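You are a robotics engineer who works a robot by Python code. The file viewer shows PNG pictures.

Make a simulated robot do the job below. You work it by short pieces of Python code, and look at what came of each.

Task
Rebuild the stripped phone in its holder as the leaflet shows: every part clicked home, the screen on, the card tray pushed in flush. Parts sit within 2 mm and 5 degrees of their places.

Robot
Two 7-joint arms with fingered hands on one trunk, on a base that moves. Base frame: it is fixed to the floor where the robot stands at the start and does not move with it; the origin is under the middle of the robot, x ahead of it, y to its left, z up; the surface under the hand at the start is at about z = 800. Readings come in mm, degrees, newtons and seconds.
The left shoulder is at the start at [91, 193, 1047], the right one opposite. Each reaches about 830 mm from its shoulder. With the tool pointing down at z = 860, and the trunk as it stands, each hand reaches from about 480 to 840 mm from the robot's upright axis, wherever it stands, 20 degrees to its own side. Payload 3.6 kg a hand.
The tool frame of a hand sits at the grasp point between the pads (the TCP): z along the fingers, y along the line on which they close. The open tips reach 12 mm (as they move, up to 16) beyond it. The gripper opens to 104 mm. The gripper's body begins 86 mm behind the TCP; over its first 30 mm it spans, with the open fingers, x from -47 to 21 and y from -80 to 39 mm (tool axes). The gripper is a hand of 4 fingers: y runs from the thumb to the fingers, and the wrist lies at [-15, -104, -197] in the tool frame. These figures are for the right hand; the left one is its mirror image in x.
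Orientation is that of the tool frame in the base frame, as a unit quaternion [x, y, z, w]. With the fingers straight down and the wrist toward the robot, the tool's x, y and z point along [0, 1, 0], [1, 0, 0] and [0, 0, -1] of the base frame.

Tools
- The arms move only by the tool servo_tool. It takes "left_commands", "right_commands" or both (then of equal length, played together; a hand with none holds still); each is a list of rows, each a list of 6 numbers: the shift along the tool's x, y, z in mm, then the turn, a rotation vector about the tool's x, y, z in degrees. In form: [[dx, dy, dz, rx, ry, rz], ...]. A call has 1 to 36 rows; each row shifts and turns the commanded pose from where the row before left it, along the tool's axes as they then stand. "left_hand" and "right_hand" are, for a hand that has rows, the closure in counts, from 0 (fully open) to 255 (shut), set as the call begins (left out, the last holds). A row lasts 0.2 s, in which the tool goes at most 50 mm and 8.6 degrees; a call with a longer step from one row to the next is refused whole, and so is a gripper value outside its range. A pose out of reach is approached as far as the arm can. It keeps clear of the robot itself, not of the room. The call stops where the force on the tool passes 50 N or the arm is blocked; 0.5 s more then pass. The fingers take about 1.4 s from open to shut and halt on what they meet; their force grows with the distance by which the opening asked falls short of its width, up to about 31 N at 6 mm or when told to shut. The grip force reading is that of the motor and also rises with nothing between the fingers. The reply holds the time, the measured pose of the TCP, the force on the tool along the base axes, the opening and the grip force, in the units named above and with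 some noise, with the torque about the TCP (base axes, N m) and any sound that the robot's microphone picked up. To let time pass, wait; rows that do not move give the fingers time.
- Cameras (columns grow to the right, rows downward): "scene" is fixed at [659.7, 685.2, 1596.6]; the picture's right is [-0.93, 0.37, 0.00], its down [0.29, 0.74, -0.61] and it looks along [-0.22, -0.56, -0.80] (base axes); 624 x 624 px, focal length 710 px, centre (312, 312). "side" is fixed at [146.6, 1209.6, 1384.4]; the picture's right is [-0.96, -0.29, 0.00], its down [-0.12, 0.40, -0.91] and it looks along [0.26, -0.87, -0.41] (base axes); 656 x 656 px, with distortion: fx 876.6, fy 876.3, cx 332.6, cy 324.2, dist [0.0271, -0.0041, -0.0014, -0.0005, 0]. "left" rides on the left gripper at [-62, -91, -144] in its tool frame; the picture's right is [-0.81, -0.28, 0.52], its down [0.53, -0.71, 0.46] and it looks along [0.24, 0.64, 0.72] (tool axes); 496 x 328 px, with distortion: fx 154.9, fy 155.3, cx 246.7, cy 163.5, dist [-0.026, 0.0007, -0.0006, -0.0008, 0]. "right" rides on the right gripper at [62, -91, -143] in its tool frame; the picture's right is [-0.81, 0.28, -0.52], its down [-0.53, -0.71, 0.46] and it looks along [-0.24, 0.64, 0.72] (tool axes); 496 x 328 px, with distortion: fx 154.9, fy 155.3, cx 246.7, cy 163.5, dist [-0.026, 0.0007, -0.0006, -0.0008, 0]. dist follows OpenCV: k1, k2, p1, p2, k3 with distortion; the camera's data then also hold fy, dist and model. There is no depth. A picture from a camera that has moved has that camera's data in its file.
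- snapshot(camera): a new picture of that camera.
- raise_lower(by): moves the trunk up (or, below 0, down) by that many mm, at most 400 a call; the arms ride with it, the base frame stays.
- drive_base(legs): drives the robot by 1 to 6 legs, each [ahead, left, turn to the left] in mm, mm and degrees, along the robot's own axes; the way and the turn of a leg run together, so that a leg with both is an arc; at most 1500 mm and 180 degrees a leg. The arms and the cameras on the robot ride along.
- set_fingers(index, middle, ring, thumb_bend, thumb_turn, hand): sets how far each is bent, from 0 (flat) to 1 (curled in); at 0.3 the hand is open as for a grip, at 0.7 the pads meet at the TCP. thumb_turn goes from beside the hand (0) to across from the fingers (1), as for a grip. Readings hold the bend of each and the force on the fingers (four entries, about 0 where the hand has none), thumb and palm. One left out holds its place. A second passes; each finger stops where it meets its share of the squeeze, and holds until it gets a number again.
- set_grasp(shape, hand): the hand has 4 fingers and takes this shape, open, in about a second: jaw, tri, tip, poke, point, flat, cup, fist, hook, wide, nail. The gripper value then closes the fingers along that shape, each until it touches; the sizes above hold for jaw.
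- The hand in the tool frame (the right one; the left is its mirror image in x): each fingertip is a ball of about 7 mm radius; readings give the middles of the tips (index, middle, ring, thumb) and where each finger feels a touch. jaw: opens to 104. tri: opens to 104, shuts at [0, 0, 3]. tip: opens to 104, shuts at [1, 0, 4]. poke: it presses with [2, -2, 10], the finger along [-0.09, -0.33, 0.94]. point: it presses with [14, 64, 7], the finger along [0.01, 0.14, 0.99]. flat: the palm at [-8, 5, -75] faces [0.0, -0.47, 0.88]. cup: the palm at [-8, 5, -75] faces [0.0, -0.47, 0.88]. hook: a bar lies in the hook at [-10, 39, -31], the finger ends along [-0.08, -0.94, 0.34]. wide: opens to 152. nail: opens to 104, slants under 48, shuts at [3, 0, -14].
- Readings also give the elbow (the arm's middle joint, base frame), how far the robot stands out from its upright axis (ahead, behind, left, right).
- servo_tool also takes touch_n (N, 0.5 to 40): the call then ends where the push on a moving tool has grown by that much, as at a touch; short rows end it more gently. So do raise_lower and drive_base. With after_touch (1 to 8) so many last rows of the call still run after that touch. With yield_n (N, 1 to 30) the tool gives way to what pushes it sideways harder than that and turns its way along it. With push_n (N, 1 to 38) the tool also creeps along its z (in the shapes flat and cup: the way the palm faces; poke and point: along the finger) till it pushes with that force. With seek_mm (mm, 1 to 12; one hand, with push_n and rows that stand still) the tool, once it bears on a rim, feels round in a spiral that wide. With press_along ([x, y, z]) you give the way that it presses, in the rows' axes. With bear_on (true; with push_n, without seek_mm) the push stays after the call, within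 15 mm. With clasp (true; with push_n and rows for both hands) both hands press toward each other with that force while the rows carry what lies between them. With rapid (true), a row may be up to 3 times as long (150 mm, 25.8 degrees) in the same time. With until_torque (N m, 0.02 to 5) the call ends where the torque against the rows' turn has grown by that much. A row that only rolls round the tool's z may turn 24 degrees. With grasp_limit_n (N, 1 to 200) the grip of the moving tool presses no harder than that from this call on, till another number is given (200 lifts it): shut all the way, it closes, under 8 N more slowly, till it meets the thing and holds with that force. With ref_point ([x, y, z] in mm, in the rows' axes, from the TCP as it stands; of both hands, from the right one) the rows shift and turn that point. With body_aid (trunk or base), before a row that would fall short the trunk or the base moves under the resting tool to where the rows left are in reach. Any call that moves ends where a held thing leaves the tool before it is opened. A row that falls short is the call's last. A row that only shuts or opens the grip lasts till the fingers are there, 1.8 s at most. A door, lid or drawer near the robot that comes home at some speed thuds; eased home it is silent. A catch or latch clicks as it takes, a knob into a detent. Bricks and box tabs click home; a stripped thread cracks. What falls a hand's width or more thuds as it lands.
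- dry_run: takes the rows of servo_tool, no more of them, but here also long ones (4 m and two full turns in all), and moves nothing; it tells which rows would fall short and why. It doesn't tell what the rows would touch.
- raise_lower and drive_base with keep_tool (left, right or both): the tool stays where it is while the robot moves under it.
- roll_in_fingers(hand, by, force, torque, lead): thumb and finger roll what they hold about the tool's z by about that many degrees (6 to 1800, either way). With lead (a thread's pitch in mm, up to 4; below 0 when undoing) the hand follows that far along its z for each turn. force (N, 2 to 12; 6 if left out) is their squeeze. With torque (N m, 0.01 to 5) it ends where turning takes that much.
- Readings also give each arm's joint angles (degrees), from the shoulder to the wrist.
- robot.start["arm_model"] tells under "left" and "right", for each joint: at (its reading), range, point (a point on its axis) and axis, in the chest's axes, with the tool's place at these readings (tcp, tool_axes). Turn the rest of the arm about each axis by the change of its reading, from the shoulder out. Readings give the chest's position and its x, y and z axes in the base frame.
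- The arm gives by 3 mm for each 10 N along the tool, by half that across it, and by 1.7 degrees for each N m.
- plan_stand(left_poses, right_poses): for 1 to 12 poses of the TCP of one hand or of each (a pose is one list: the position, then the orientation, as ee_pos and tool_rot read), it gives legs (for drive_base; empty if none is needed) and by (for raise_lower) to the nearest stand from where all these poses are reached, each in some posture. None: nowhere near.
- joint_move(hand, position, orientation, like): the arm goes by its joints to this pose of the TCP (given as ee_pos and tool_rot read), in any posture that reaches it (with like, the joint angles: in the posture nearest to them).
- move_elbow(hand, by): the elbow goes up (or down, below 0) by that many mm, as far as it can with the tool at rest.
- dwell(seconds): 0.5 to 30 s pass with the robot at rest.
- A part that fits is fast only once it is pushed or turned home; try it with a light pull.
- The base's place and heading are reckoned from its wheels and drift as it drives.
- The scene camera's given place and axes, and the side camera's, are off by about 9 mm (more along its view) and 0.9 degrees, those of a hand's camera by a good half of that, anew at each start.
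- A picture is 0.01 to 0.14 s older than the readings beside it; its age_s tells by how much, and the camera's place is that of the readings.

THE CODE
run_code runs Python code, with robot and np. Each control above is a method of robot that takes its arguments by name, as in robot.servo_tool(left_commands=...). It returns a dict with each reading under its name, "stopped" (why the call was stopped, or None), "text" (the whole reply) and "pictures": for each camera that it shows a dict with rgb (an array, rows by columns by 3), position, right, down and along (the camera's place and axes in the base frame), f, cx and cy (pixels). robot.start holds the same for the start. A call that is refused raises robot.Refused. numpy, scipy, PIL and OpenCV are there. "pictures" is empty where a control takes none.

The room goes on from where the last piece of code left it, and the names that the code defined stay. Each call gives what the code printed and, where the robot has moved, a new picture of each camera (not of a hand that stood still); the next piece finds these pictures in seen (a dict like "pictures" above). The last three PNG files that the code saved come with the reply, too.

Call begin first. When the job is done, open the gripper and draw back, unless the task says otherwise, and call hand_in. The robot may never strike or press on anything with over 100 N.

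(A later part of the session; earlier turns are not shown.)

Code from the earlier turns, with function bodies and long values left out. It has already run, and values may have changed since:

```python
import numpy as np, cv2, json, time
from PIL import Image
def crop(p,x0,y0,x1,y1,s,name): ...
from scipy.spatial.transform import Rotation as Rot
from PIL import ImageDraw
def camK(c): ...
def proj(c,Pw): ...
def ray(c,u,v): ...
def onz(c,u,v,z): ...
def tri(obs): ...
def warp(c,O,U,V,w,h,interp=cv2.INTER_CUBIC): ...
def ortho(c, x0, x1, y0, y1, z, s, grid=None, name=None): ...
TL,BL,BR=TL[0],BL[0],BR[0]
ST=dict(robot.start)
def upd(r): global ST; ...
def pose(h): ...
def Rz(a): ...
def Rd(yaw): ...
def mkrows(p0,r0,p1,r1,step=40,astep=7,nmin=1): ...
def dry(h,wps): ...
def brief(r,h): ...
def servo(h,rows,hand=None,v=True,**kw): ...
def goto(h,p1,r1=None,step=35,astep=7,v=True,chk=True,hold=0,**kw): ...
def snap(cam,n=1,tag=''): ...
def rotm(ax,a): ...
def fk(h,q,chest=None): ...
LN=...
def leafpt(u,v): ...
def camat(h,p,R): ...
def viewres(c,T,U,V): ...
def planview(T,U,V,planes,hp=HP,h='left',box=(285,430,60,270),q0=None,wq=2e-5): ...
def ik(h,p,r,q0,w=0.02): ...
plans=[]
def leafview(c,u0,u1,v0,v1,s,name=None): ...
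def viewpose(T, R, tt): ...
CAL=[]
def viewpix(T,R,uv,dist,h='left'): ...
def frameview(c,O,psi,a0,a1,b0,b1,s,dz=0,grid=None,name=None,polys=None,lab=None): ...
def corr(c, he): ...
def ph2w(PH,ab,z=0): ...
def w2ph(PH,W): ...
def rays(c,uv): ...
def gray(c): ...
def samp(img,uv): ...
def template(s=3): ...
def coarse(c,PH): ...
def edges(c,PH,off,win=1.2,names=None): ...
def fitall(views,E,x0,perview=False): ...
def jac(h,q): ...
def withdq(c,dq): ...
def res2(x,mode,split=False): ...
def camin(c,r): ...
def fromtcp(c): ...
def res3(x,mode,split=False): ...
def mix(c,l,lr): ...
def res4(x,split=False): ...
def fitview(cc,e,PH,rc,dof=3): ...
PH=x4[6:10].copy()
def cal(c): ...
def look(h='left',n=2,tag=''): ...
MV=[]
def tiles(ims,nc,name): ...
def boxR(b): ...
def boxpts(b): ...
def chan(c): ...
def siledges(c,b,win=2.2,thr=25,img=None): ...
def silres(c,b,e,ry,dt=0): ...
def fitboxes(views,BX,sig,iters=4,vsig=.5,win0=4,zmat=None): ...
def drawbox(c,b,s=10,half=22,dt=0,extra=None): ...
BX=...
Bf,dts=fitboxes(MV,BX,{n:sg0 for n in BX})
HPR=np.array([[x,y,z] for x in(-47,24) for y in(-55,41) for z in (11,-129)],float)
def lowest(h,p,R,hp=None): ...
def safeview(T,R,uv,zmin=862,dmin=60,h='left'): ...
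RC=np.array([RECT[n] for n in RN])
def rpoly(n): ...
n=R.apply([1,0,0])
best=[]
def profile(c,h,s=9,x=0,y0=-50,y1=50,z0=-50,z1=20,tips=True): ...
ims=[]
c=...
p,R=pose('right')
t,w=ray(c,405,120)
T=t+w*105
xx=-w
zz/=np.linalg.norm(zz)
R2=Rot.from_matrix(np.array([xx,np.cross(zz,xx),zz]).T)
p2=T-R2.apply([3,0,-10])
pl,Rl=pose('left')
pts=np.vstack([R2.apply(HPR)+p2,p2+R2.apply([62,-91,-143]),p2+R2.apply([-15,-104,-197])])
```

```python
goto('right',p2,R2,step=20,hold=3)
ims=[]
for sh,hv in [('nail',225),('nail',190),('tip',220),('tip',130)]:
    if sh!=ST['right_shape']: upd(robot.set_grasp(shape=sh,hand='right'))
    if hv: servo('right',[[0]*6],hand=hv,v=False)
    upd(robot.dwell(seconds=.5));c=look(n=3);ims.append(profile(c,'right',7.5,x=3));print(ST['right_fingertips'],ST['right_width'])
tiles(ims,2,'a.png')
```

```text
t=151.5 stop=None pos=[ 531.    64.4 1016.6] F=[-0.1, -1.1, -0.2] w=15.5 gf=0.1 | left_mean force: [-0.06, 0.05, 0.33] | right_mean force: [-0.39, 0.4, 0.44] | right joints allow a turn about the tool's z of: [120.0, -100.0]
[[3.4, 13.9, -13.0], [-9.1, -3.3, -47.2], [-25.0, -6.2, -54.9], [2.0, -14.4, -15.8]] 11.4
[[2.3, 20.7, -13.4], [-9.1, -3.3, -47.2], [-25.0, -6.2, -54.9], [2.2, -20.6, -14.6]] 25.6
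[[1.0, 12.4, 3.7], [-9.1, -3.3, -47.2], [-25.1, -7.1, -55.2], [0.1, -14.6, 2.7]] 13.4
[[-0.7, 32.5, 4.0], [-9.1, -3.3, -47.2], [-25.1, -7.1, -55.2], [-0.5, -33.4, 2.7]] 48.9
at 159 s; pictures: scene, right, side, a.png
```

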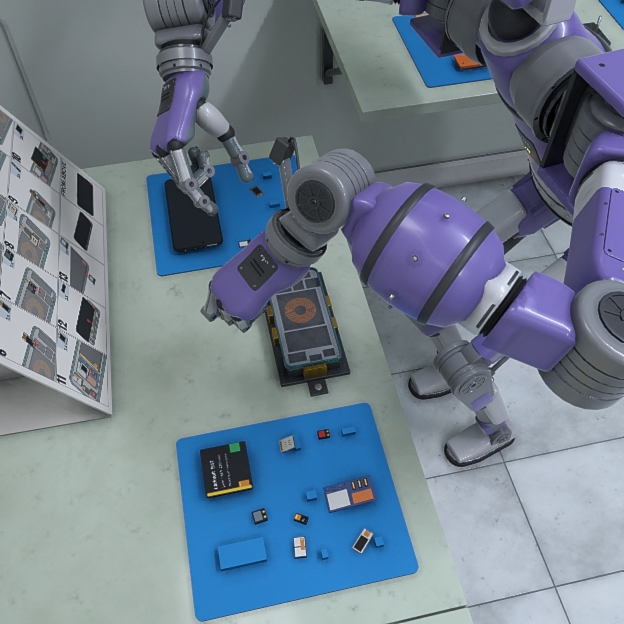

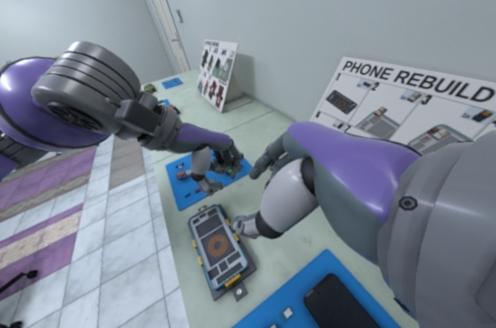

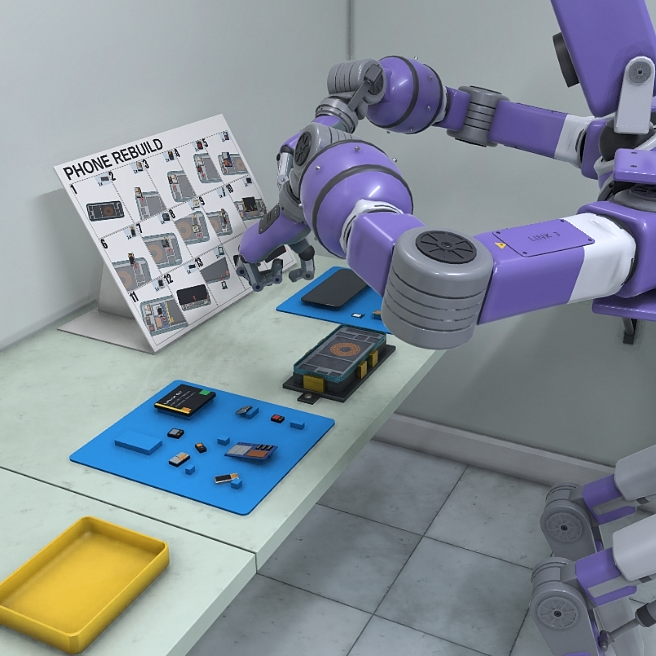

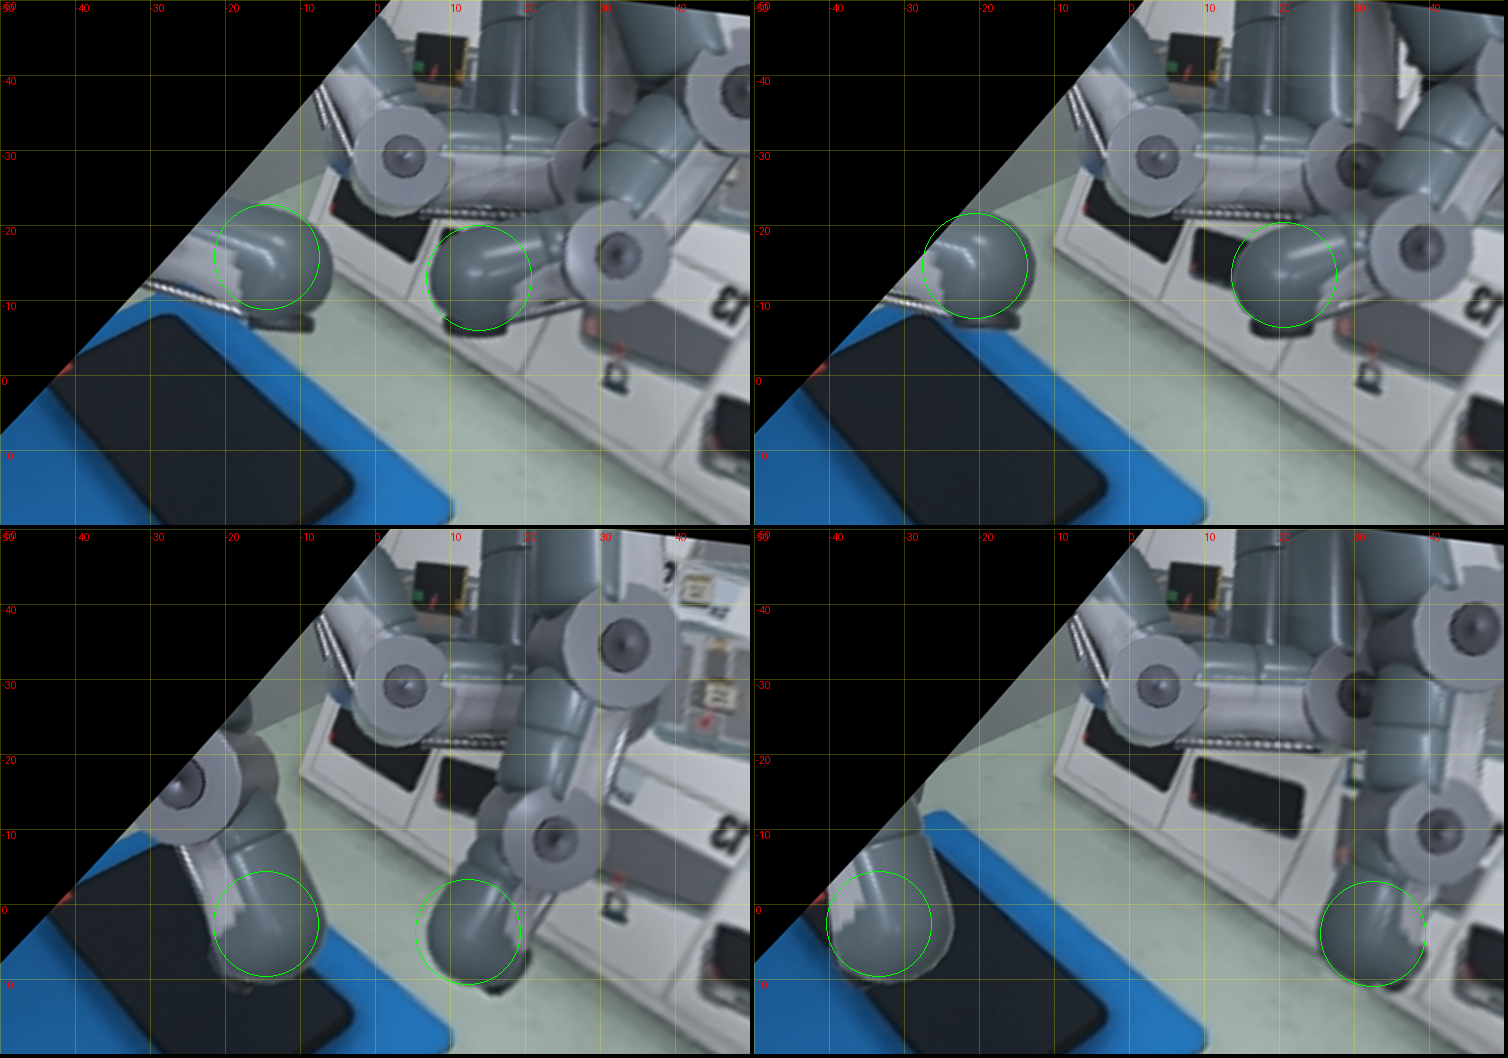

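```python
goto('right',[540,-60,1040],Rd(20),v=False)
RPARK=(np.array([470,-260,1000.]),Rd(0))
goto('right',*RPARK,v=False)
upd(robot.set_grasp(shape='poke',hand='right'))
A_=np.array([np.cos(np.radians(PH[3])),np.sin(np.radians(PH[3])),0]);B_=np.array([-A_[1],A_[0],0]);Z_=np.array([0,0,1.])
T=ph2w(PH,[-37,-41.7],1);best=[]
for R1 in [plans[9][1],Rd(-40)*Rot.from_euler('xy',(-20,50),degrees=True),Rd(-90)*Rot.from_euler('xy',(0,60),degrees=True),Rd(0)*Rot.from_euler('xy',(-50,30),degrees=True)]:
    p1=viewpix(T,R1,(380,170),160)
    q,e=ik('left',p1,R1,np.array(ST['left_joint angles']))
    best.append(planview(T,B_,Z_,[(np.array([0,0,835.]),Z_,20),(BL,LN,40)],q0=q,box=(300,440,60,270)))
```

```text
view [497.63 189.25 898.57] z [ 0.27  0.91 -0.31] y [ 0.91 -0.35 -0.24] uv [339.58  58.99] res [2.34 1.25] cl 0.1 q [ 155.   20. -130.  131.   52. -105.   54.]
view [573.39 112.29 884.51] z [ 0.79  0.46 -0.39] y [ 0.52 -0.85  0.05] uv [440.26  59.93] res [4.13 3.51] cl -0.2 q [ 122.   46. -102.  133.    3.  -78.   23.]
view [574.2   79.41 884.24] z [ 0.87  0.28 -0.39] y [ 0.32 -0.95  0.04] uv [440.39  59.95] res [4.42 3.01] cl -0.2 q [ 127.   47. -107.  132.    2.  -63.   22.]
view [526.41  46.98 920.32] z [ 0.85 -0.33 -0.41] y [ 0.05 -0.73  0.68] uv [440.66 270.31] res [4.42 2.69] cl -0.2 q [ 83.  61. -66. 134. -28. -23.  56.]
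at 164 s; pictures: scene, right, side
```

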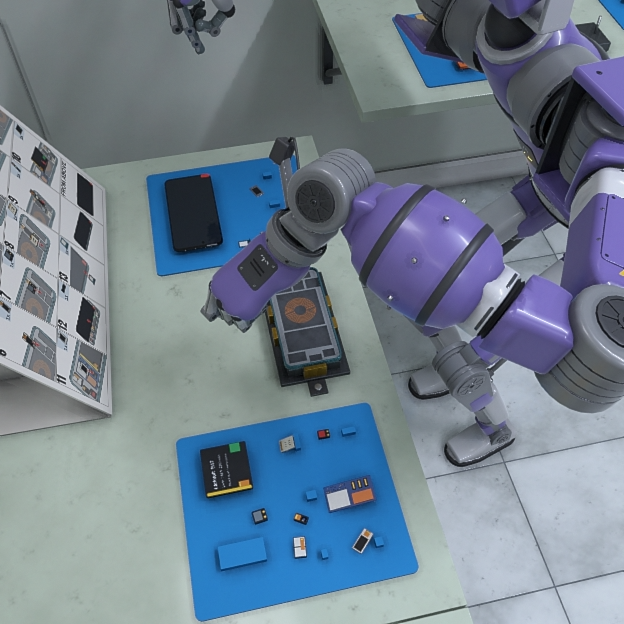

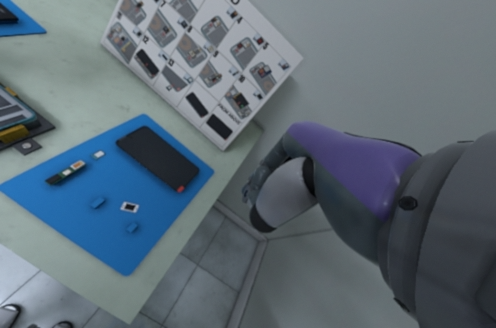

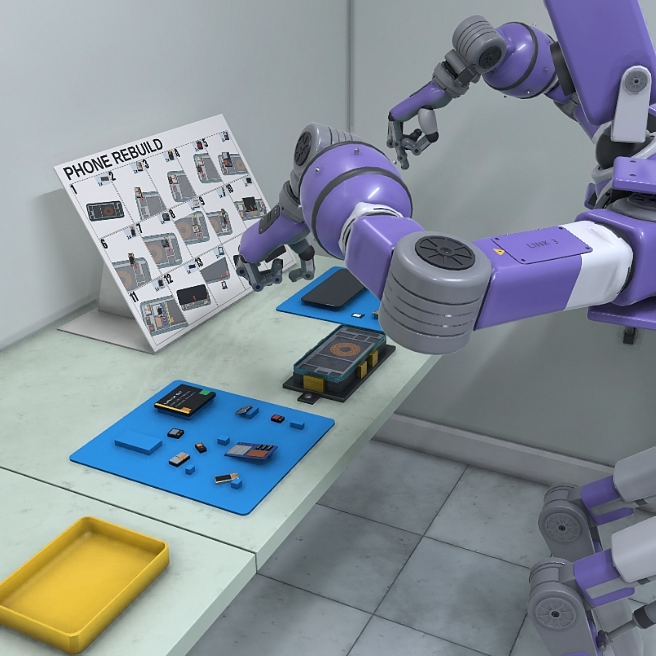

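```python
p1,R1,_=best[1]
goto('left',p1+[0,0,60],R1,v=False)
SV=[]
for d in [(0,25,10),(-35,15,-5),(-10,80,15),(10,130,15)]:
    goto('left',p1+d,R1,hold=3,step=20,v=False);SV.append(look(n=3));print(SV[-1]['position'],w2ph(PH,SV[-1]['position']),ST['left_elbow'])
goto('left',p1+[0,130,60],R1,v=False)
tiles([cv2.resize(c['rgb'][0:260,250:496],None,fx=3,fy=3,interpolation=cv2.INTER_CUBIC) for c in SV],2,'a.png')
```

```text
[393.35 137.06 889.27] [-74.46  -2.85  63.6 ] [313.1, 413.1, 1054.8]
[357.11 123.52 870.61] [-108.13  -21.9    44.94] [321.2, 406.4, 1043.8]
[379.66 191.26 890.84] [-96.46  48.53  65.17] [260.4, 458.7, 1058.3]
[402.42 241.42 892.1 ] [-81.84 101.63  66.43] [222.0, 478.0, 1057.2]
at 174 s; pictures: scene, left, side, a.png
```

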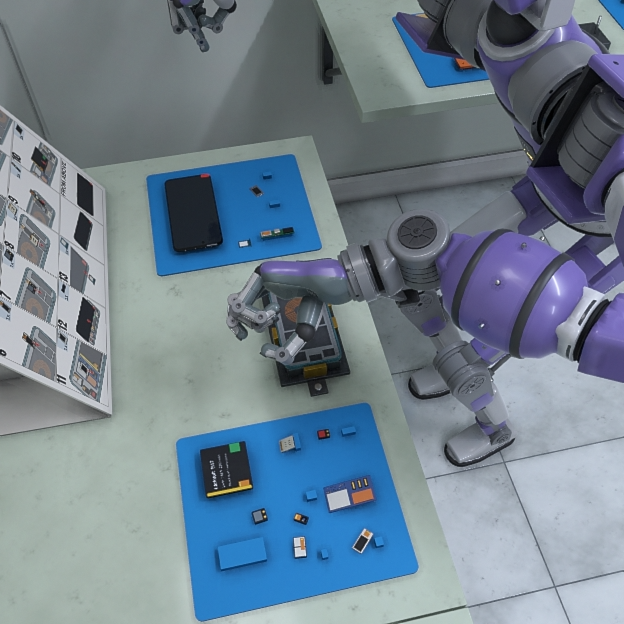

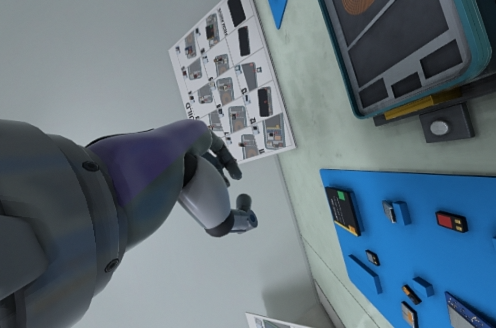

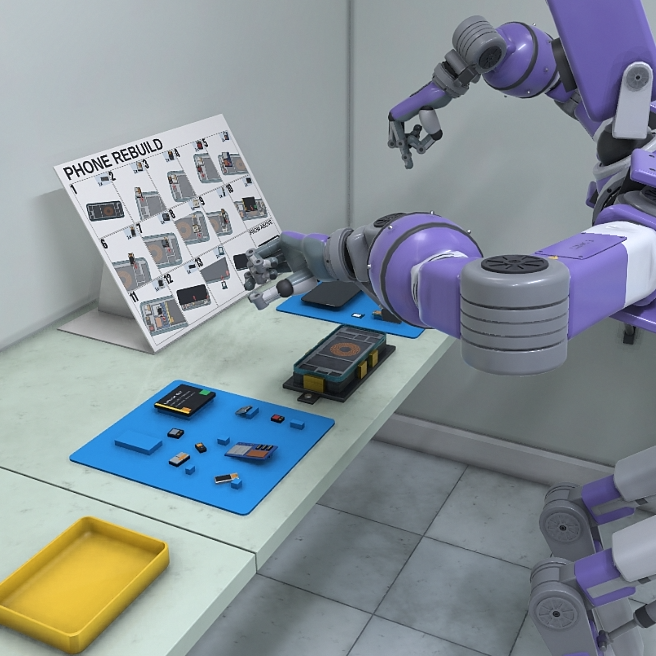

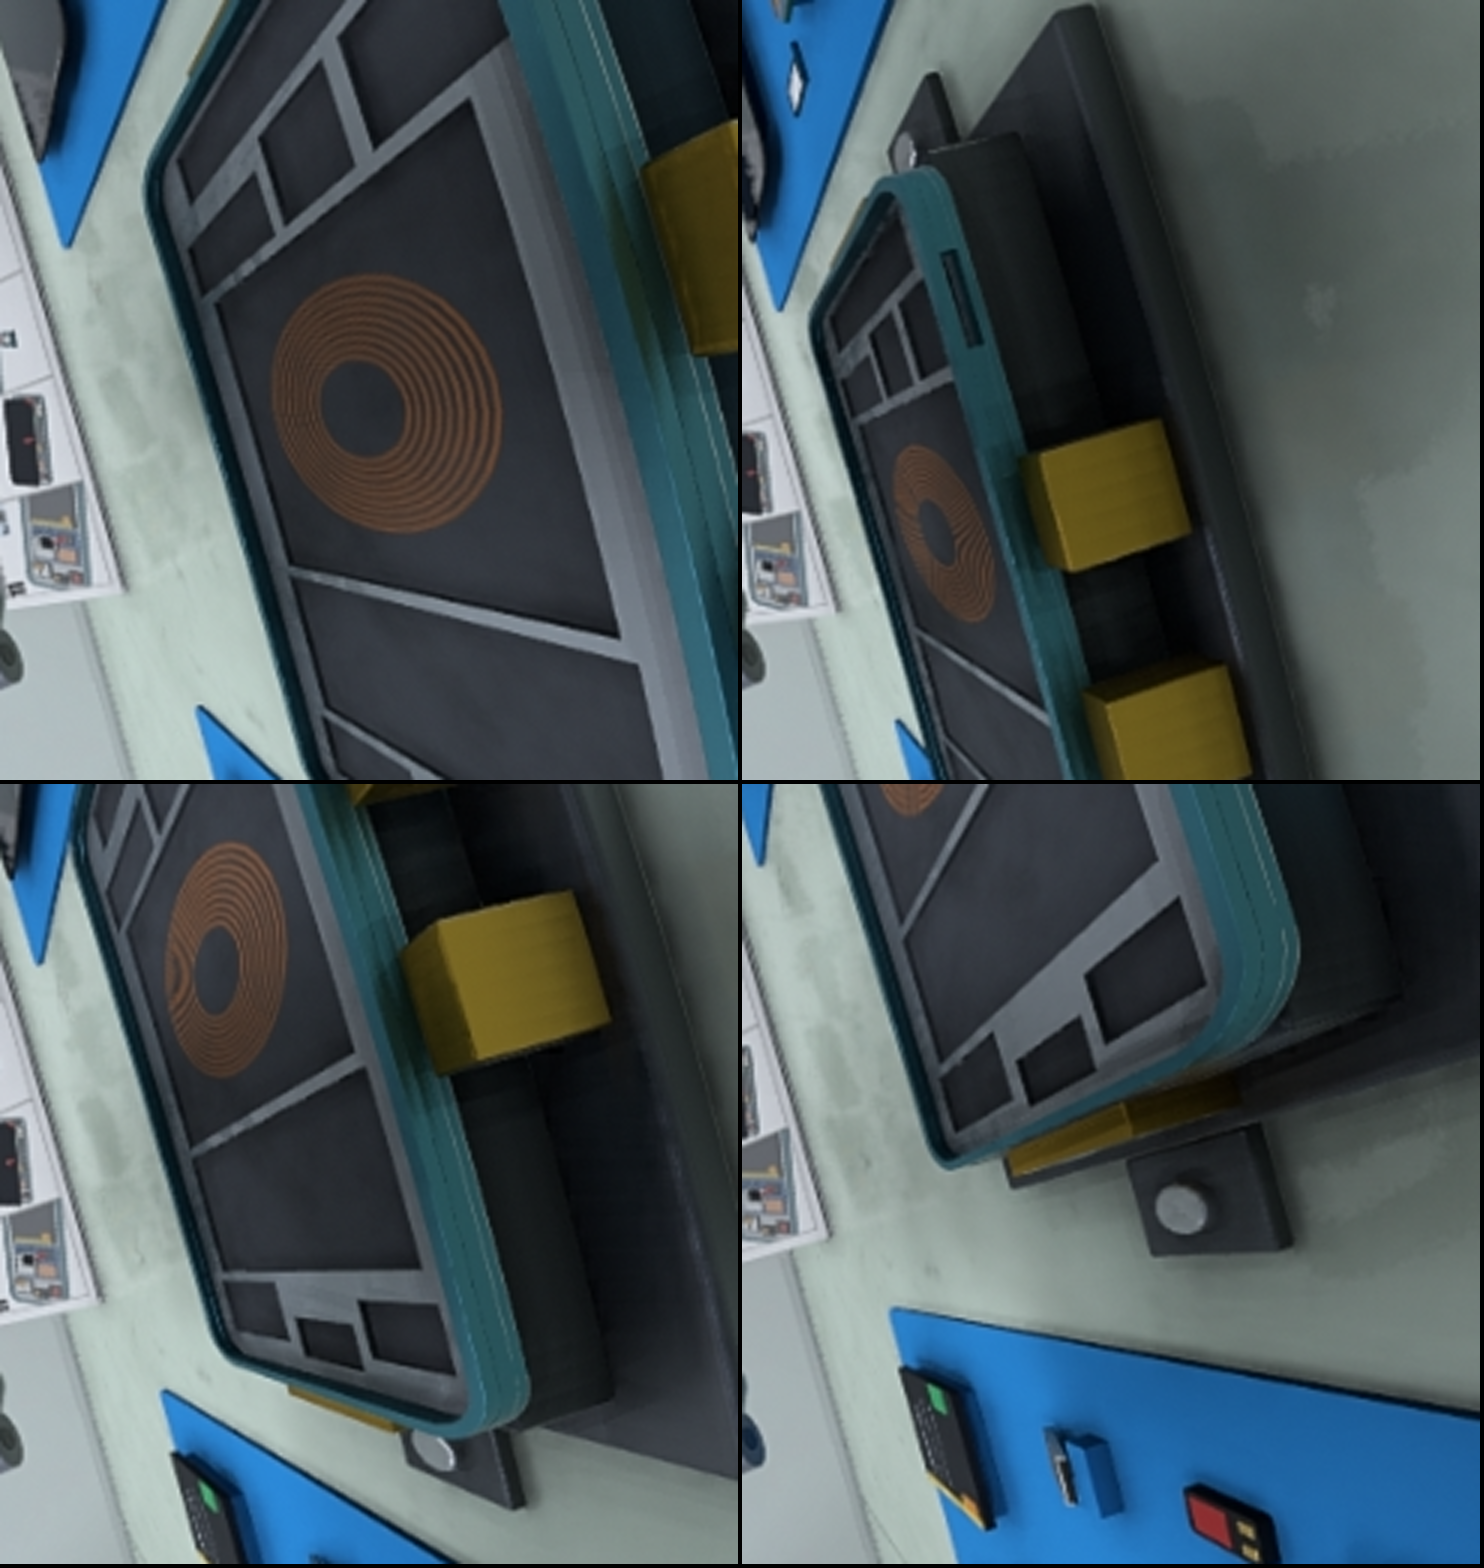

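```python
def refine(c,names=None,dof=3,v=True,useoff=False):
    cc=dict(c);tot=np.zeros(3)
    for it in range(3):
        off=coarse(cc,PH)[0] if (useoff and it==0) else np.zeros(2)
        e=edges(cc,PH,off,1.5 if it==0 else 1.0,names)
        y,md=fitview(cc,e,PH,RC,dof);cc['position']=cc['position']+y[:3];tot+=y[:3]
        if dof>3:
            y=np.r_[y,np.zeros(6-dof)];Rm=Rot.from_rotvec(np.radians(y[[4,5,3]]))
            for k in('right','down','along'): cc[k]=Rm.apply(cc[k])
    if v: print('refine n',len(e),'shift',tot,'med',round(md,2))
    return cc
SVr=[refine(c) for c in SV]
def sideview(c,O,U,u0,u1,z0,z1,s,g=5,gz=2,gain=1.6):
    im=warp(c,np.array(O)+U*u1+Z_*z1,-U/s,-Z_/s,int((u1-u0)*s),int((z1-z0)*s));im=np.clip(im*gain,0,255).astype(np.uint8)
    I=Image.fromarray(im);D=ImageDraw.Draw(I,'RGBA')
    for z in np.arange(np.ceil(z0/gz)*gz,z1,gz): D.line([(0,(z1-z)*s),(I.width,(z1-z)*s)],fill=(255,255,0,45));D.text((2,(z1-z)*s),'%g'%z,fill=(255,0,0))
    for u in np.arange(np.ceil(u0/g)*g,u1,g): D.line([((u1-u)*s,0),((u1-u)*s,I.height)],fill=(255,255,0,45));D.text(((u1-u)*s,2),'%g'%u,fill=(255,0,0))
    return np.array(I)
tiles([sideview(SVr[1],ph2w(PH,[-37.5,0]),B_,-72,0,-12,10,16),sideview(SVr[0],ph2w(PH,[-37.5,0]),B_,-72,0,-12,10,16),sideview(SVr[2],ph2w(PH,[-37.5,0]),B_,22,94,-12,10,16),sideview(SVr[3],ph2w(PH,[-37.5,0]),B_,22,94,-12,10,16)],1,'a.png')
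tiles([sideview(SVr[0],ph2w(PH,[2.2,0]),B_,-66,-20,-8,6,24),sideview(SVr[3],ph2w(PH,[-14.7,0]),B_,50,96,-8,6,24),sideview(SVr[0],ph2w(PH,[35,0]),B_,-46,0,-6,8,24,gain=2.5)],1,'b.png')
CALr=[refine(cal(CAL[i]),v=False) for i in [5,11,12,2,9,7]]
tiles([frameview(c,PH[:3],PH[3],-44,44,-76,98,4,dz=3,grid=10) for c in CALr],2,'c.png')
```

```text
refine n 372 shift [-0.62 -0.8   0.2 ] med 0.18
refine n 372 shift [-0.58 -0.45  0.3 ] med 0.25
refine n 302 shift [ 0.05 -0.31 -0.3 ] med 0.19
refine n 166 shift [-0.96 -1.01 -0.39] med 0.17
at 174 s; pictures: a.png, b.png, c.png
```

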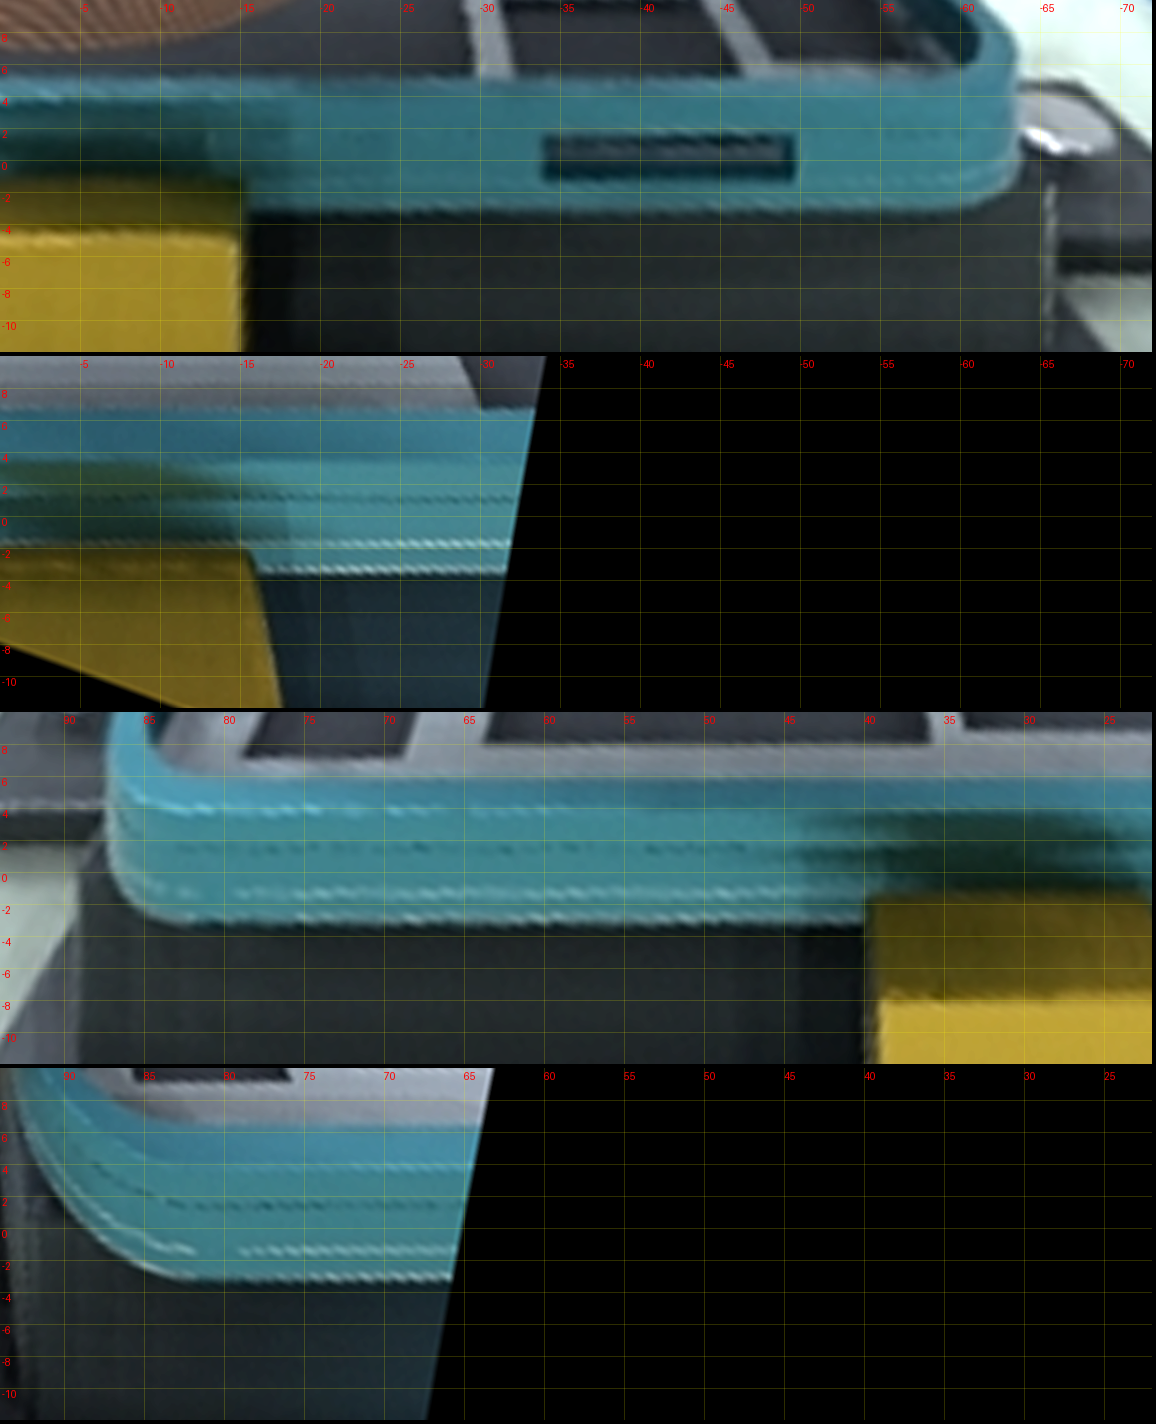

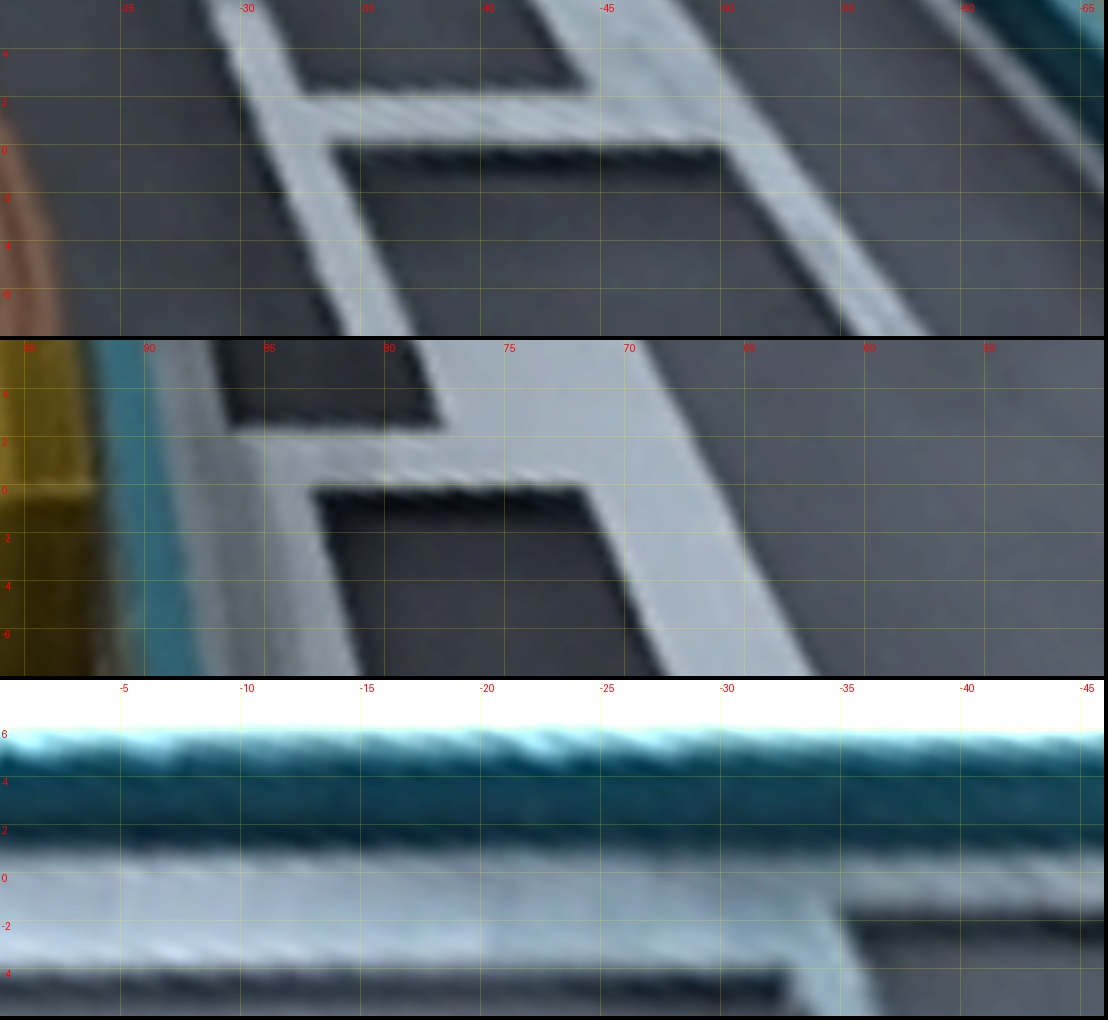

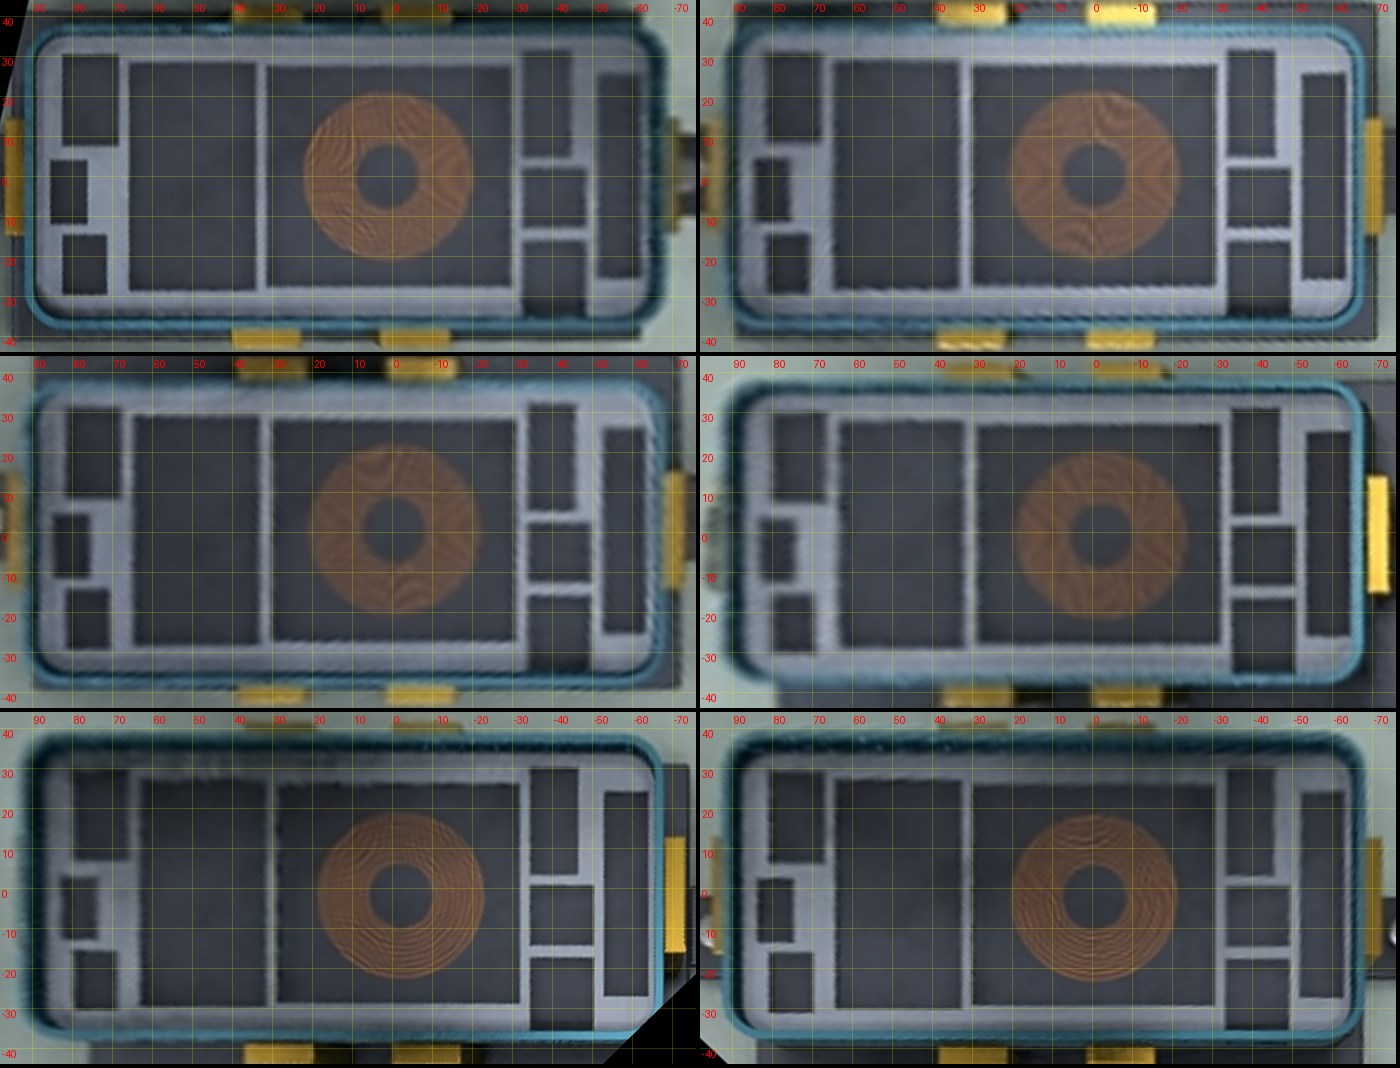

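```python
MVr=[]
for c,d in zip(MV,dts):
    cc=dict(c);cc['position']=c['position']+d;MVr.append(cc)
tiles([ortho(MVr[i],535,635,360,460,808,7,10) for i in [1,4,8,0]],2,'a.png')
tiles([ortho(MVr[i],480,570,400,480,808,7,10) for i in [0,5,8]]+[ortho(MVr[i],520,580,275,335,808,9,10) for i in [2,6,7]],3,'b.png')
```

```text
at 174 s; pictures: a.png, b.png
```

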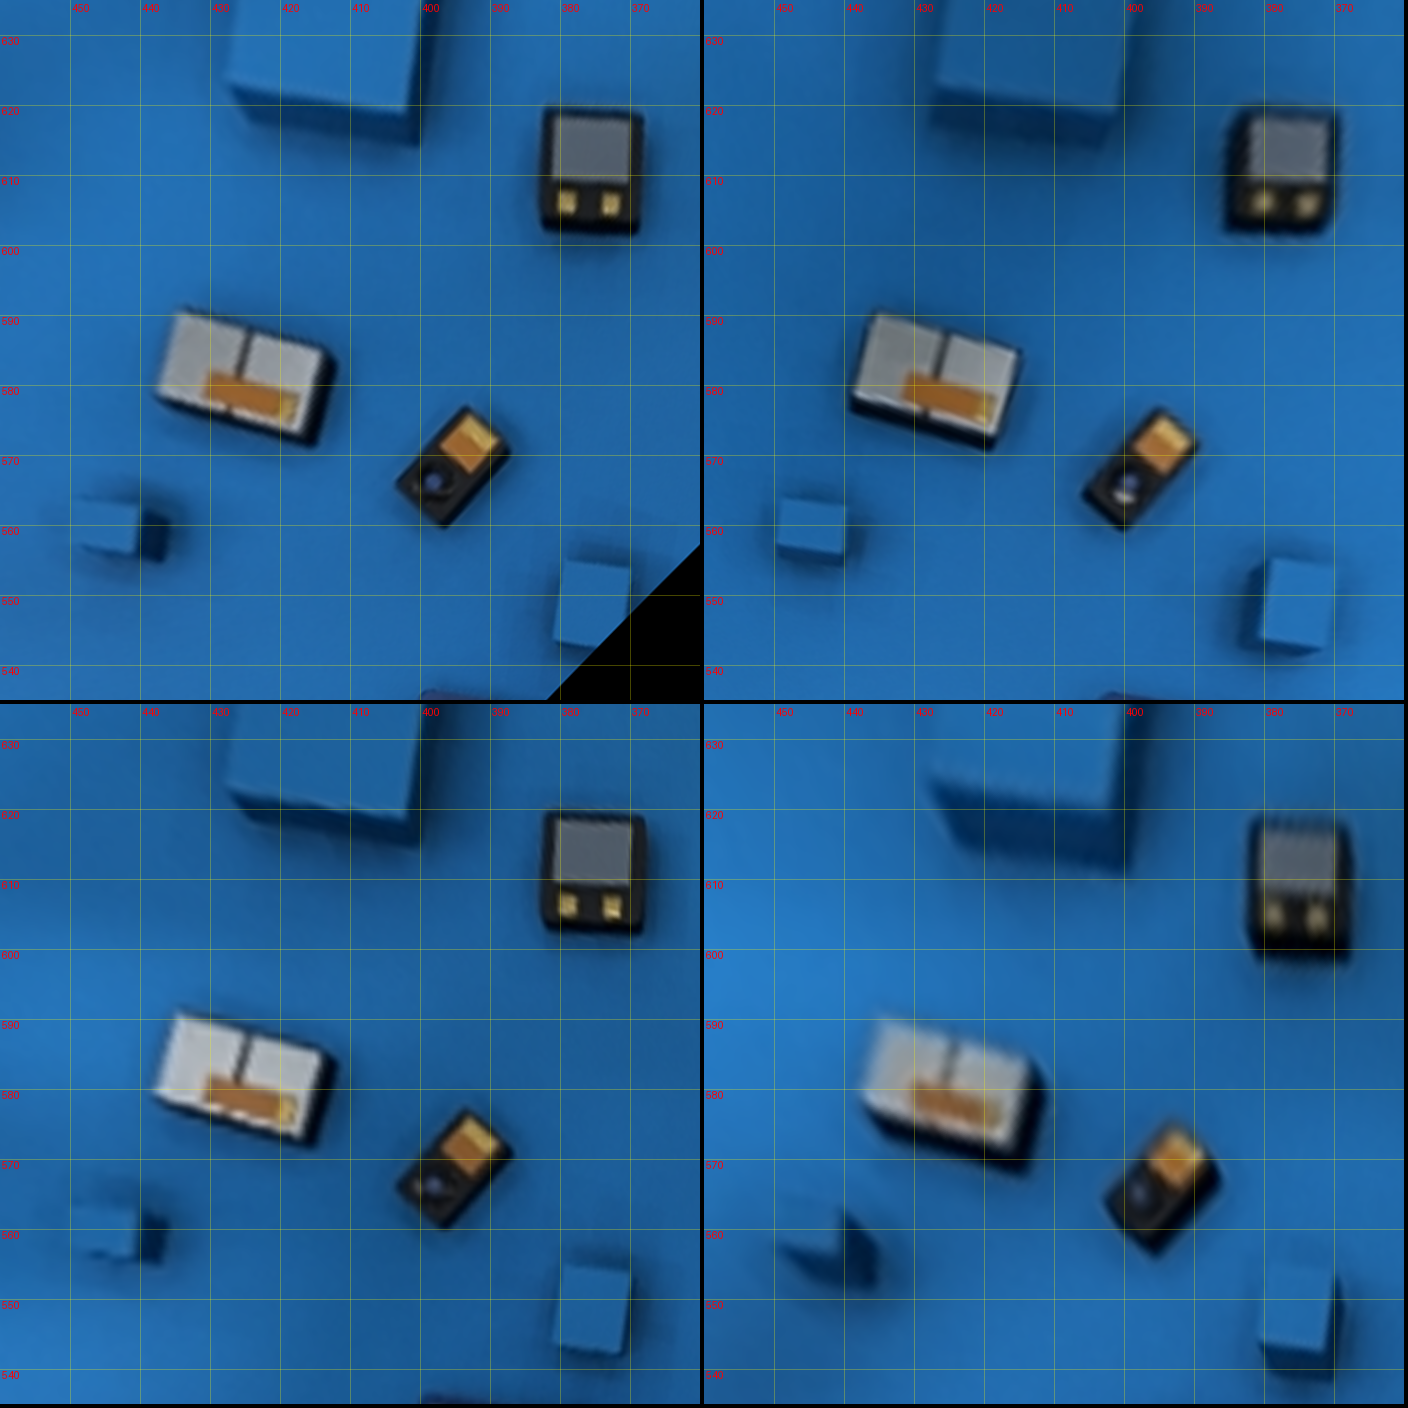

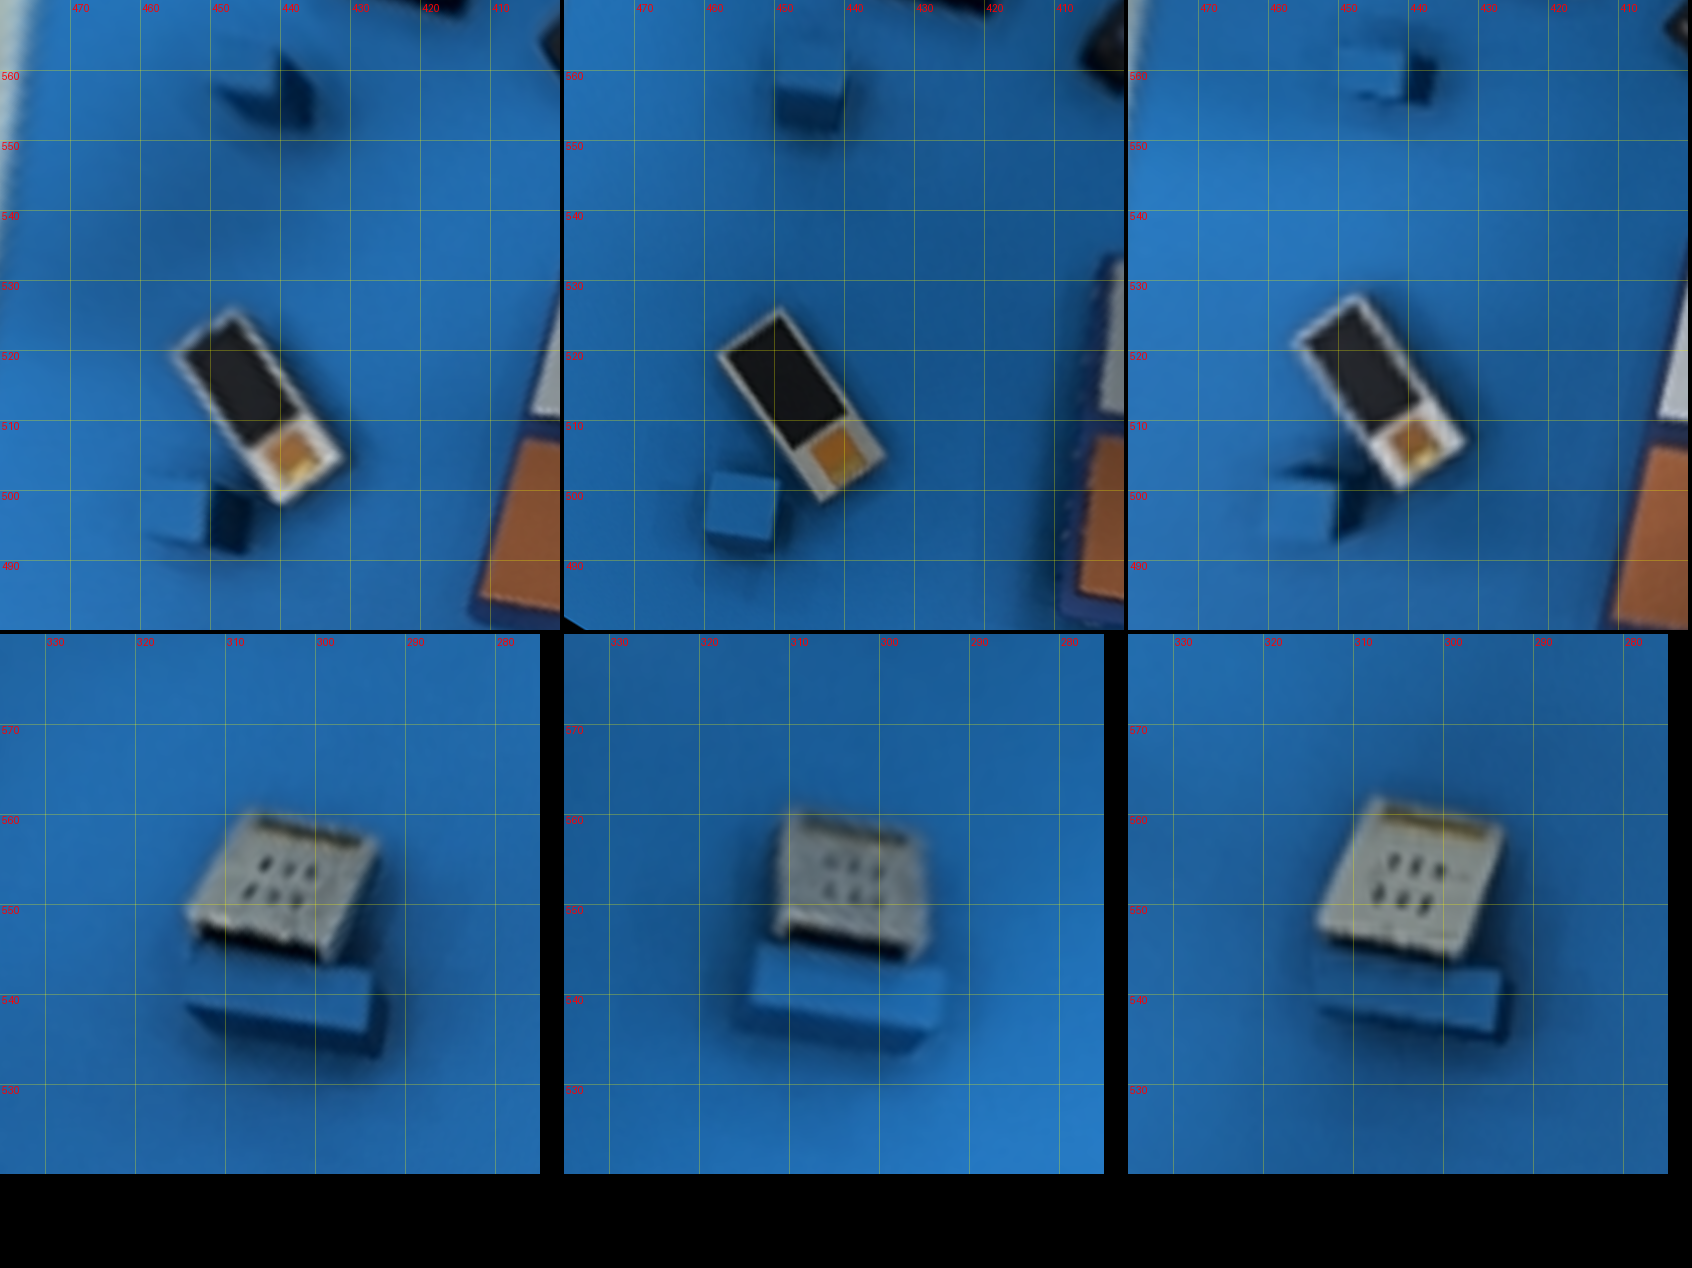

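```python
DIM=dict(rcam=(22.4,13.4,4.0),fcam=(15.4,8.4,3.3),grey=(14.5,15.5,3.5),ear=(14.3,10.4,3.0),vib=(26.4,11.5,2.7))
TS=8
def maketex(n,views,b,thr=.75):
    Rm=boxR(b);L,W,H=b[4:7];O=b[:3]+Rm.apply([L/2,W/2,H]);acc=0;ws=0;rs=[]
    ctr=b[:3]+Rm.apply([0,0,H])
    for c in views:
        uv,s=viewres(c,ctr,Rm.apply([1,0,0]),Rm.apply([0,1,0]));q=proj(c,boxpts(b))
        ok=not np.isnan(q).any() and q[:,0].min()>275 and q[:,0].max()<492 and q[:,1].min()>3 and q[:,1].max()<324
        rs.append(s[1] if ok else 0)
    for c,r in zip(views,rs):
        if r<thr*max(rs): continue
        cc=dict(c);cc['rgb']=c['rgbf']
        im=warp(cc,O-Rm.apply([.5/TS,.5/TS,0]),Rm.apply([0,-1/TS,0]),Rm.apply([-1/TS,0,0]),int(round(W*TS)),int(round(L*TS)));acc=acc+im*r**2;ws+=r**2
    print(n,np.round(rs,1));return (acc/ws).astype(np.float32)
TEX={}
for n in DIM:
    b=BX[n].copy();top=b[2]+b[6];b[4:7]=DIM[n];b[2]=top-b[6];BX[n]=b;TEX[n]=maketex(n,MVr,b)
tiles([np.clip(cv2.resize(TEX[n],None,fx=2,fy=2),0,255).astype(np.uint8) for n in TEX],5,'a.png')
def tipmid(h):
    t=np.array(ST[h+'_fingertips']);return (t[0]+t[3])/2
def settle(h,p1,R1,tol=.25,n=3,v=False,**kw):
    for i in range(n):
        p,R=pose(h)
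        if np.linalg.norm(p-p1)<tol and np.degrees((R.inv()*R1).magnitude())<.25: break
        o=goto(h,p1,R1,step=15,chk=False,v=v,hold=1,**kw)
        if o['stopped']: print('STOP',o['stopped']);break
    return pose(h)[0]-p1
def ax(yaw): return np.array([np.cos(np.radians(yaw)),np.sin(np.radians(yaw)),0])
goto('left',[560,380,930],Rd(-15),v=False)
servo('left',[[0]*6],hand=216,v=False)
b=BX['rcam'];yaw=b[3]+90;R=Rd(yaw);m=tipmid('left');print(m,ST['left_fingertips'])
G=b[:3]+ax(b[3])*2.5;G[2]=802
p=G-R.apply([m[0],m[1],-6])+[0,0,14]
goto('left',p+[0,0,25],R,v=False);print(settle('left',p,R))
c=look(n=3)
tiles([drawbox(c,b,12,35)],1,'b.png')
```

```text
rcam [0.6 1.2 0.  0.7 1.2 0.7 0.  0.  0.9]
fcam [0.8 1.6 0.5 1.  1.2 0.7 1.1 0.6 1.2]
grey [0.6 1.2 0.4 0.9 0.8 0.  0.7 0.6 1.3]
ear [0.  0.  1.6 0.  0.  0.6 1.3 1.2 0. ]
vib [0.8 1.4 0.4 0.  0.  1.4 0.  0.  0.9]
[ -3.4    0.05 -16.95] [[-3.2, 11.6, -16.5], [8.7, -3.6, -48.1], [24.9, -7.2, -55.9], [-3.6, -11.5, -17.4]]
[ 0.41 -0.27 -0.1 ]
at 182 s; pictures: scene, left, side, a.png, b.png
```

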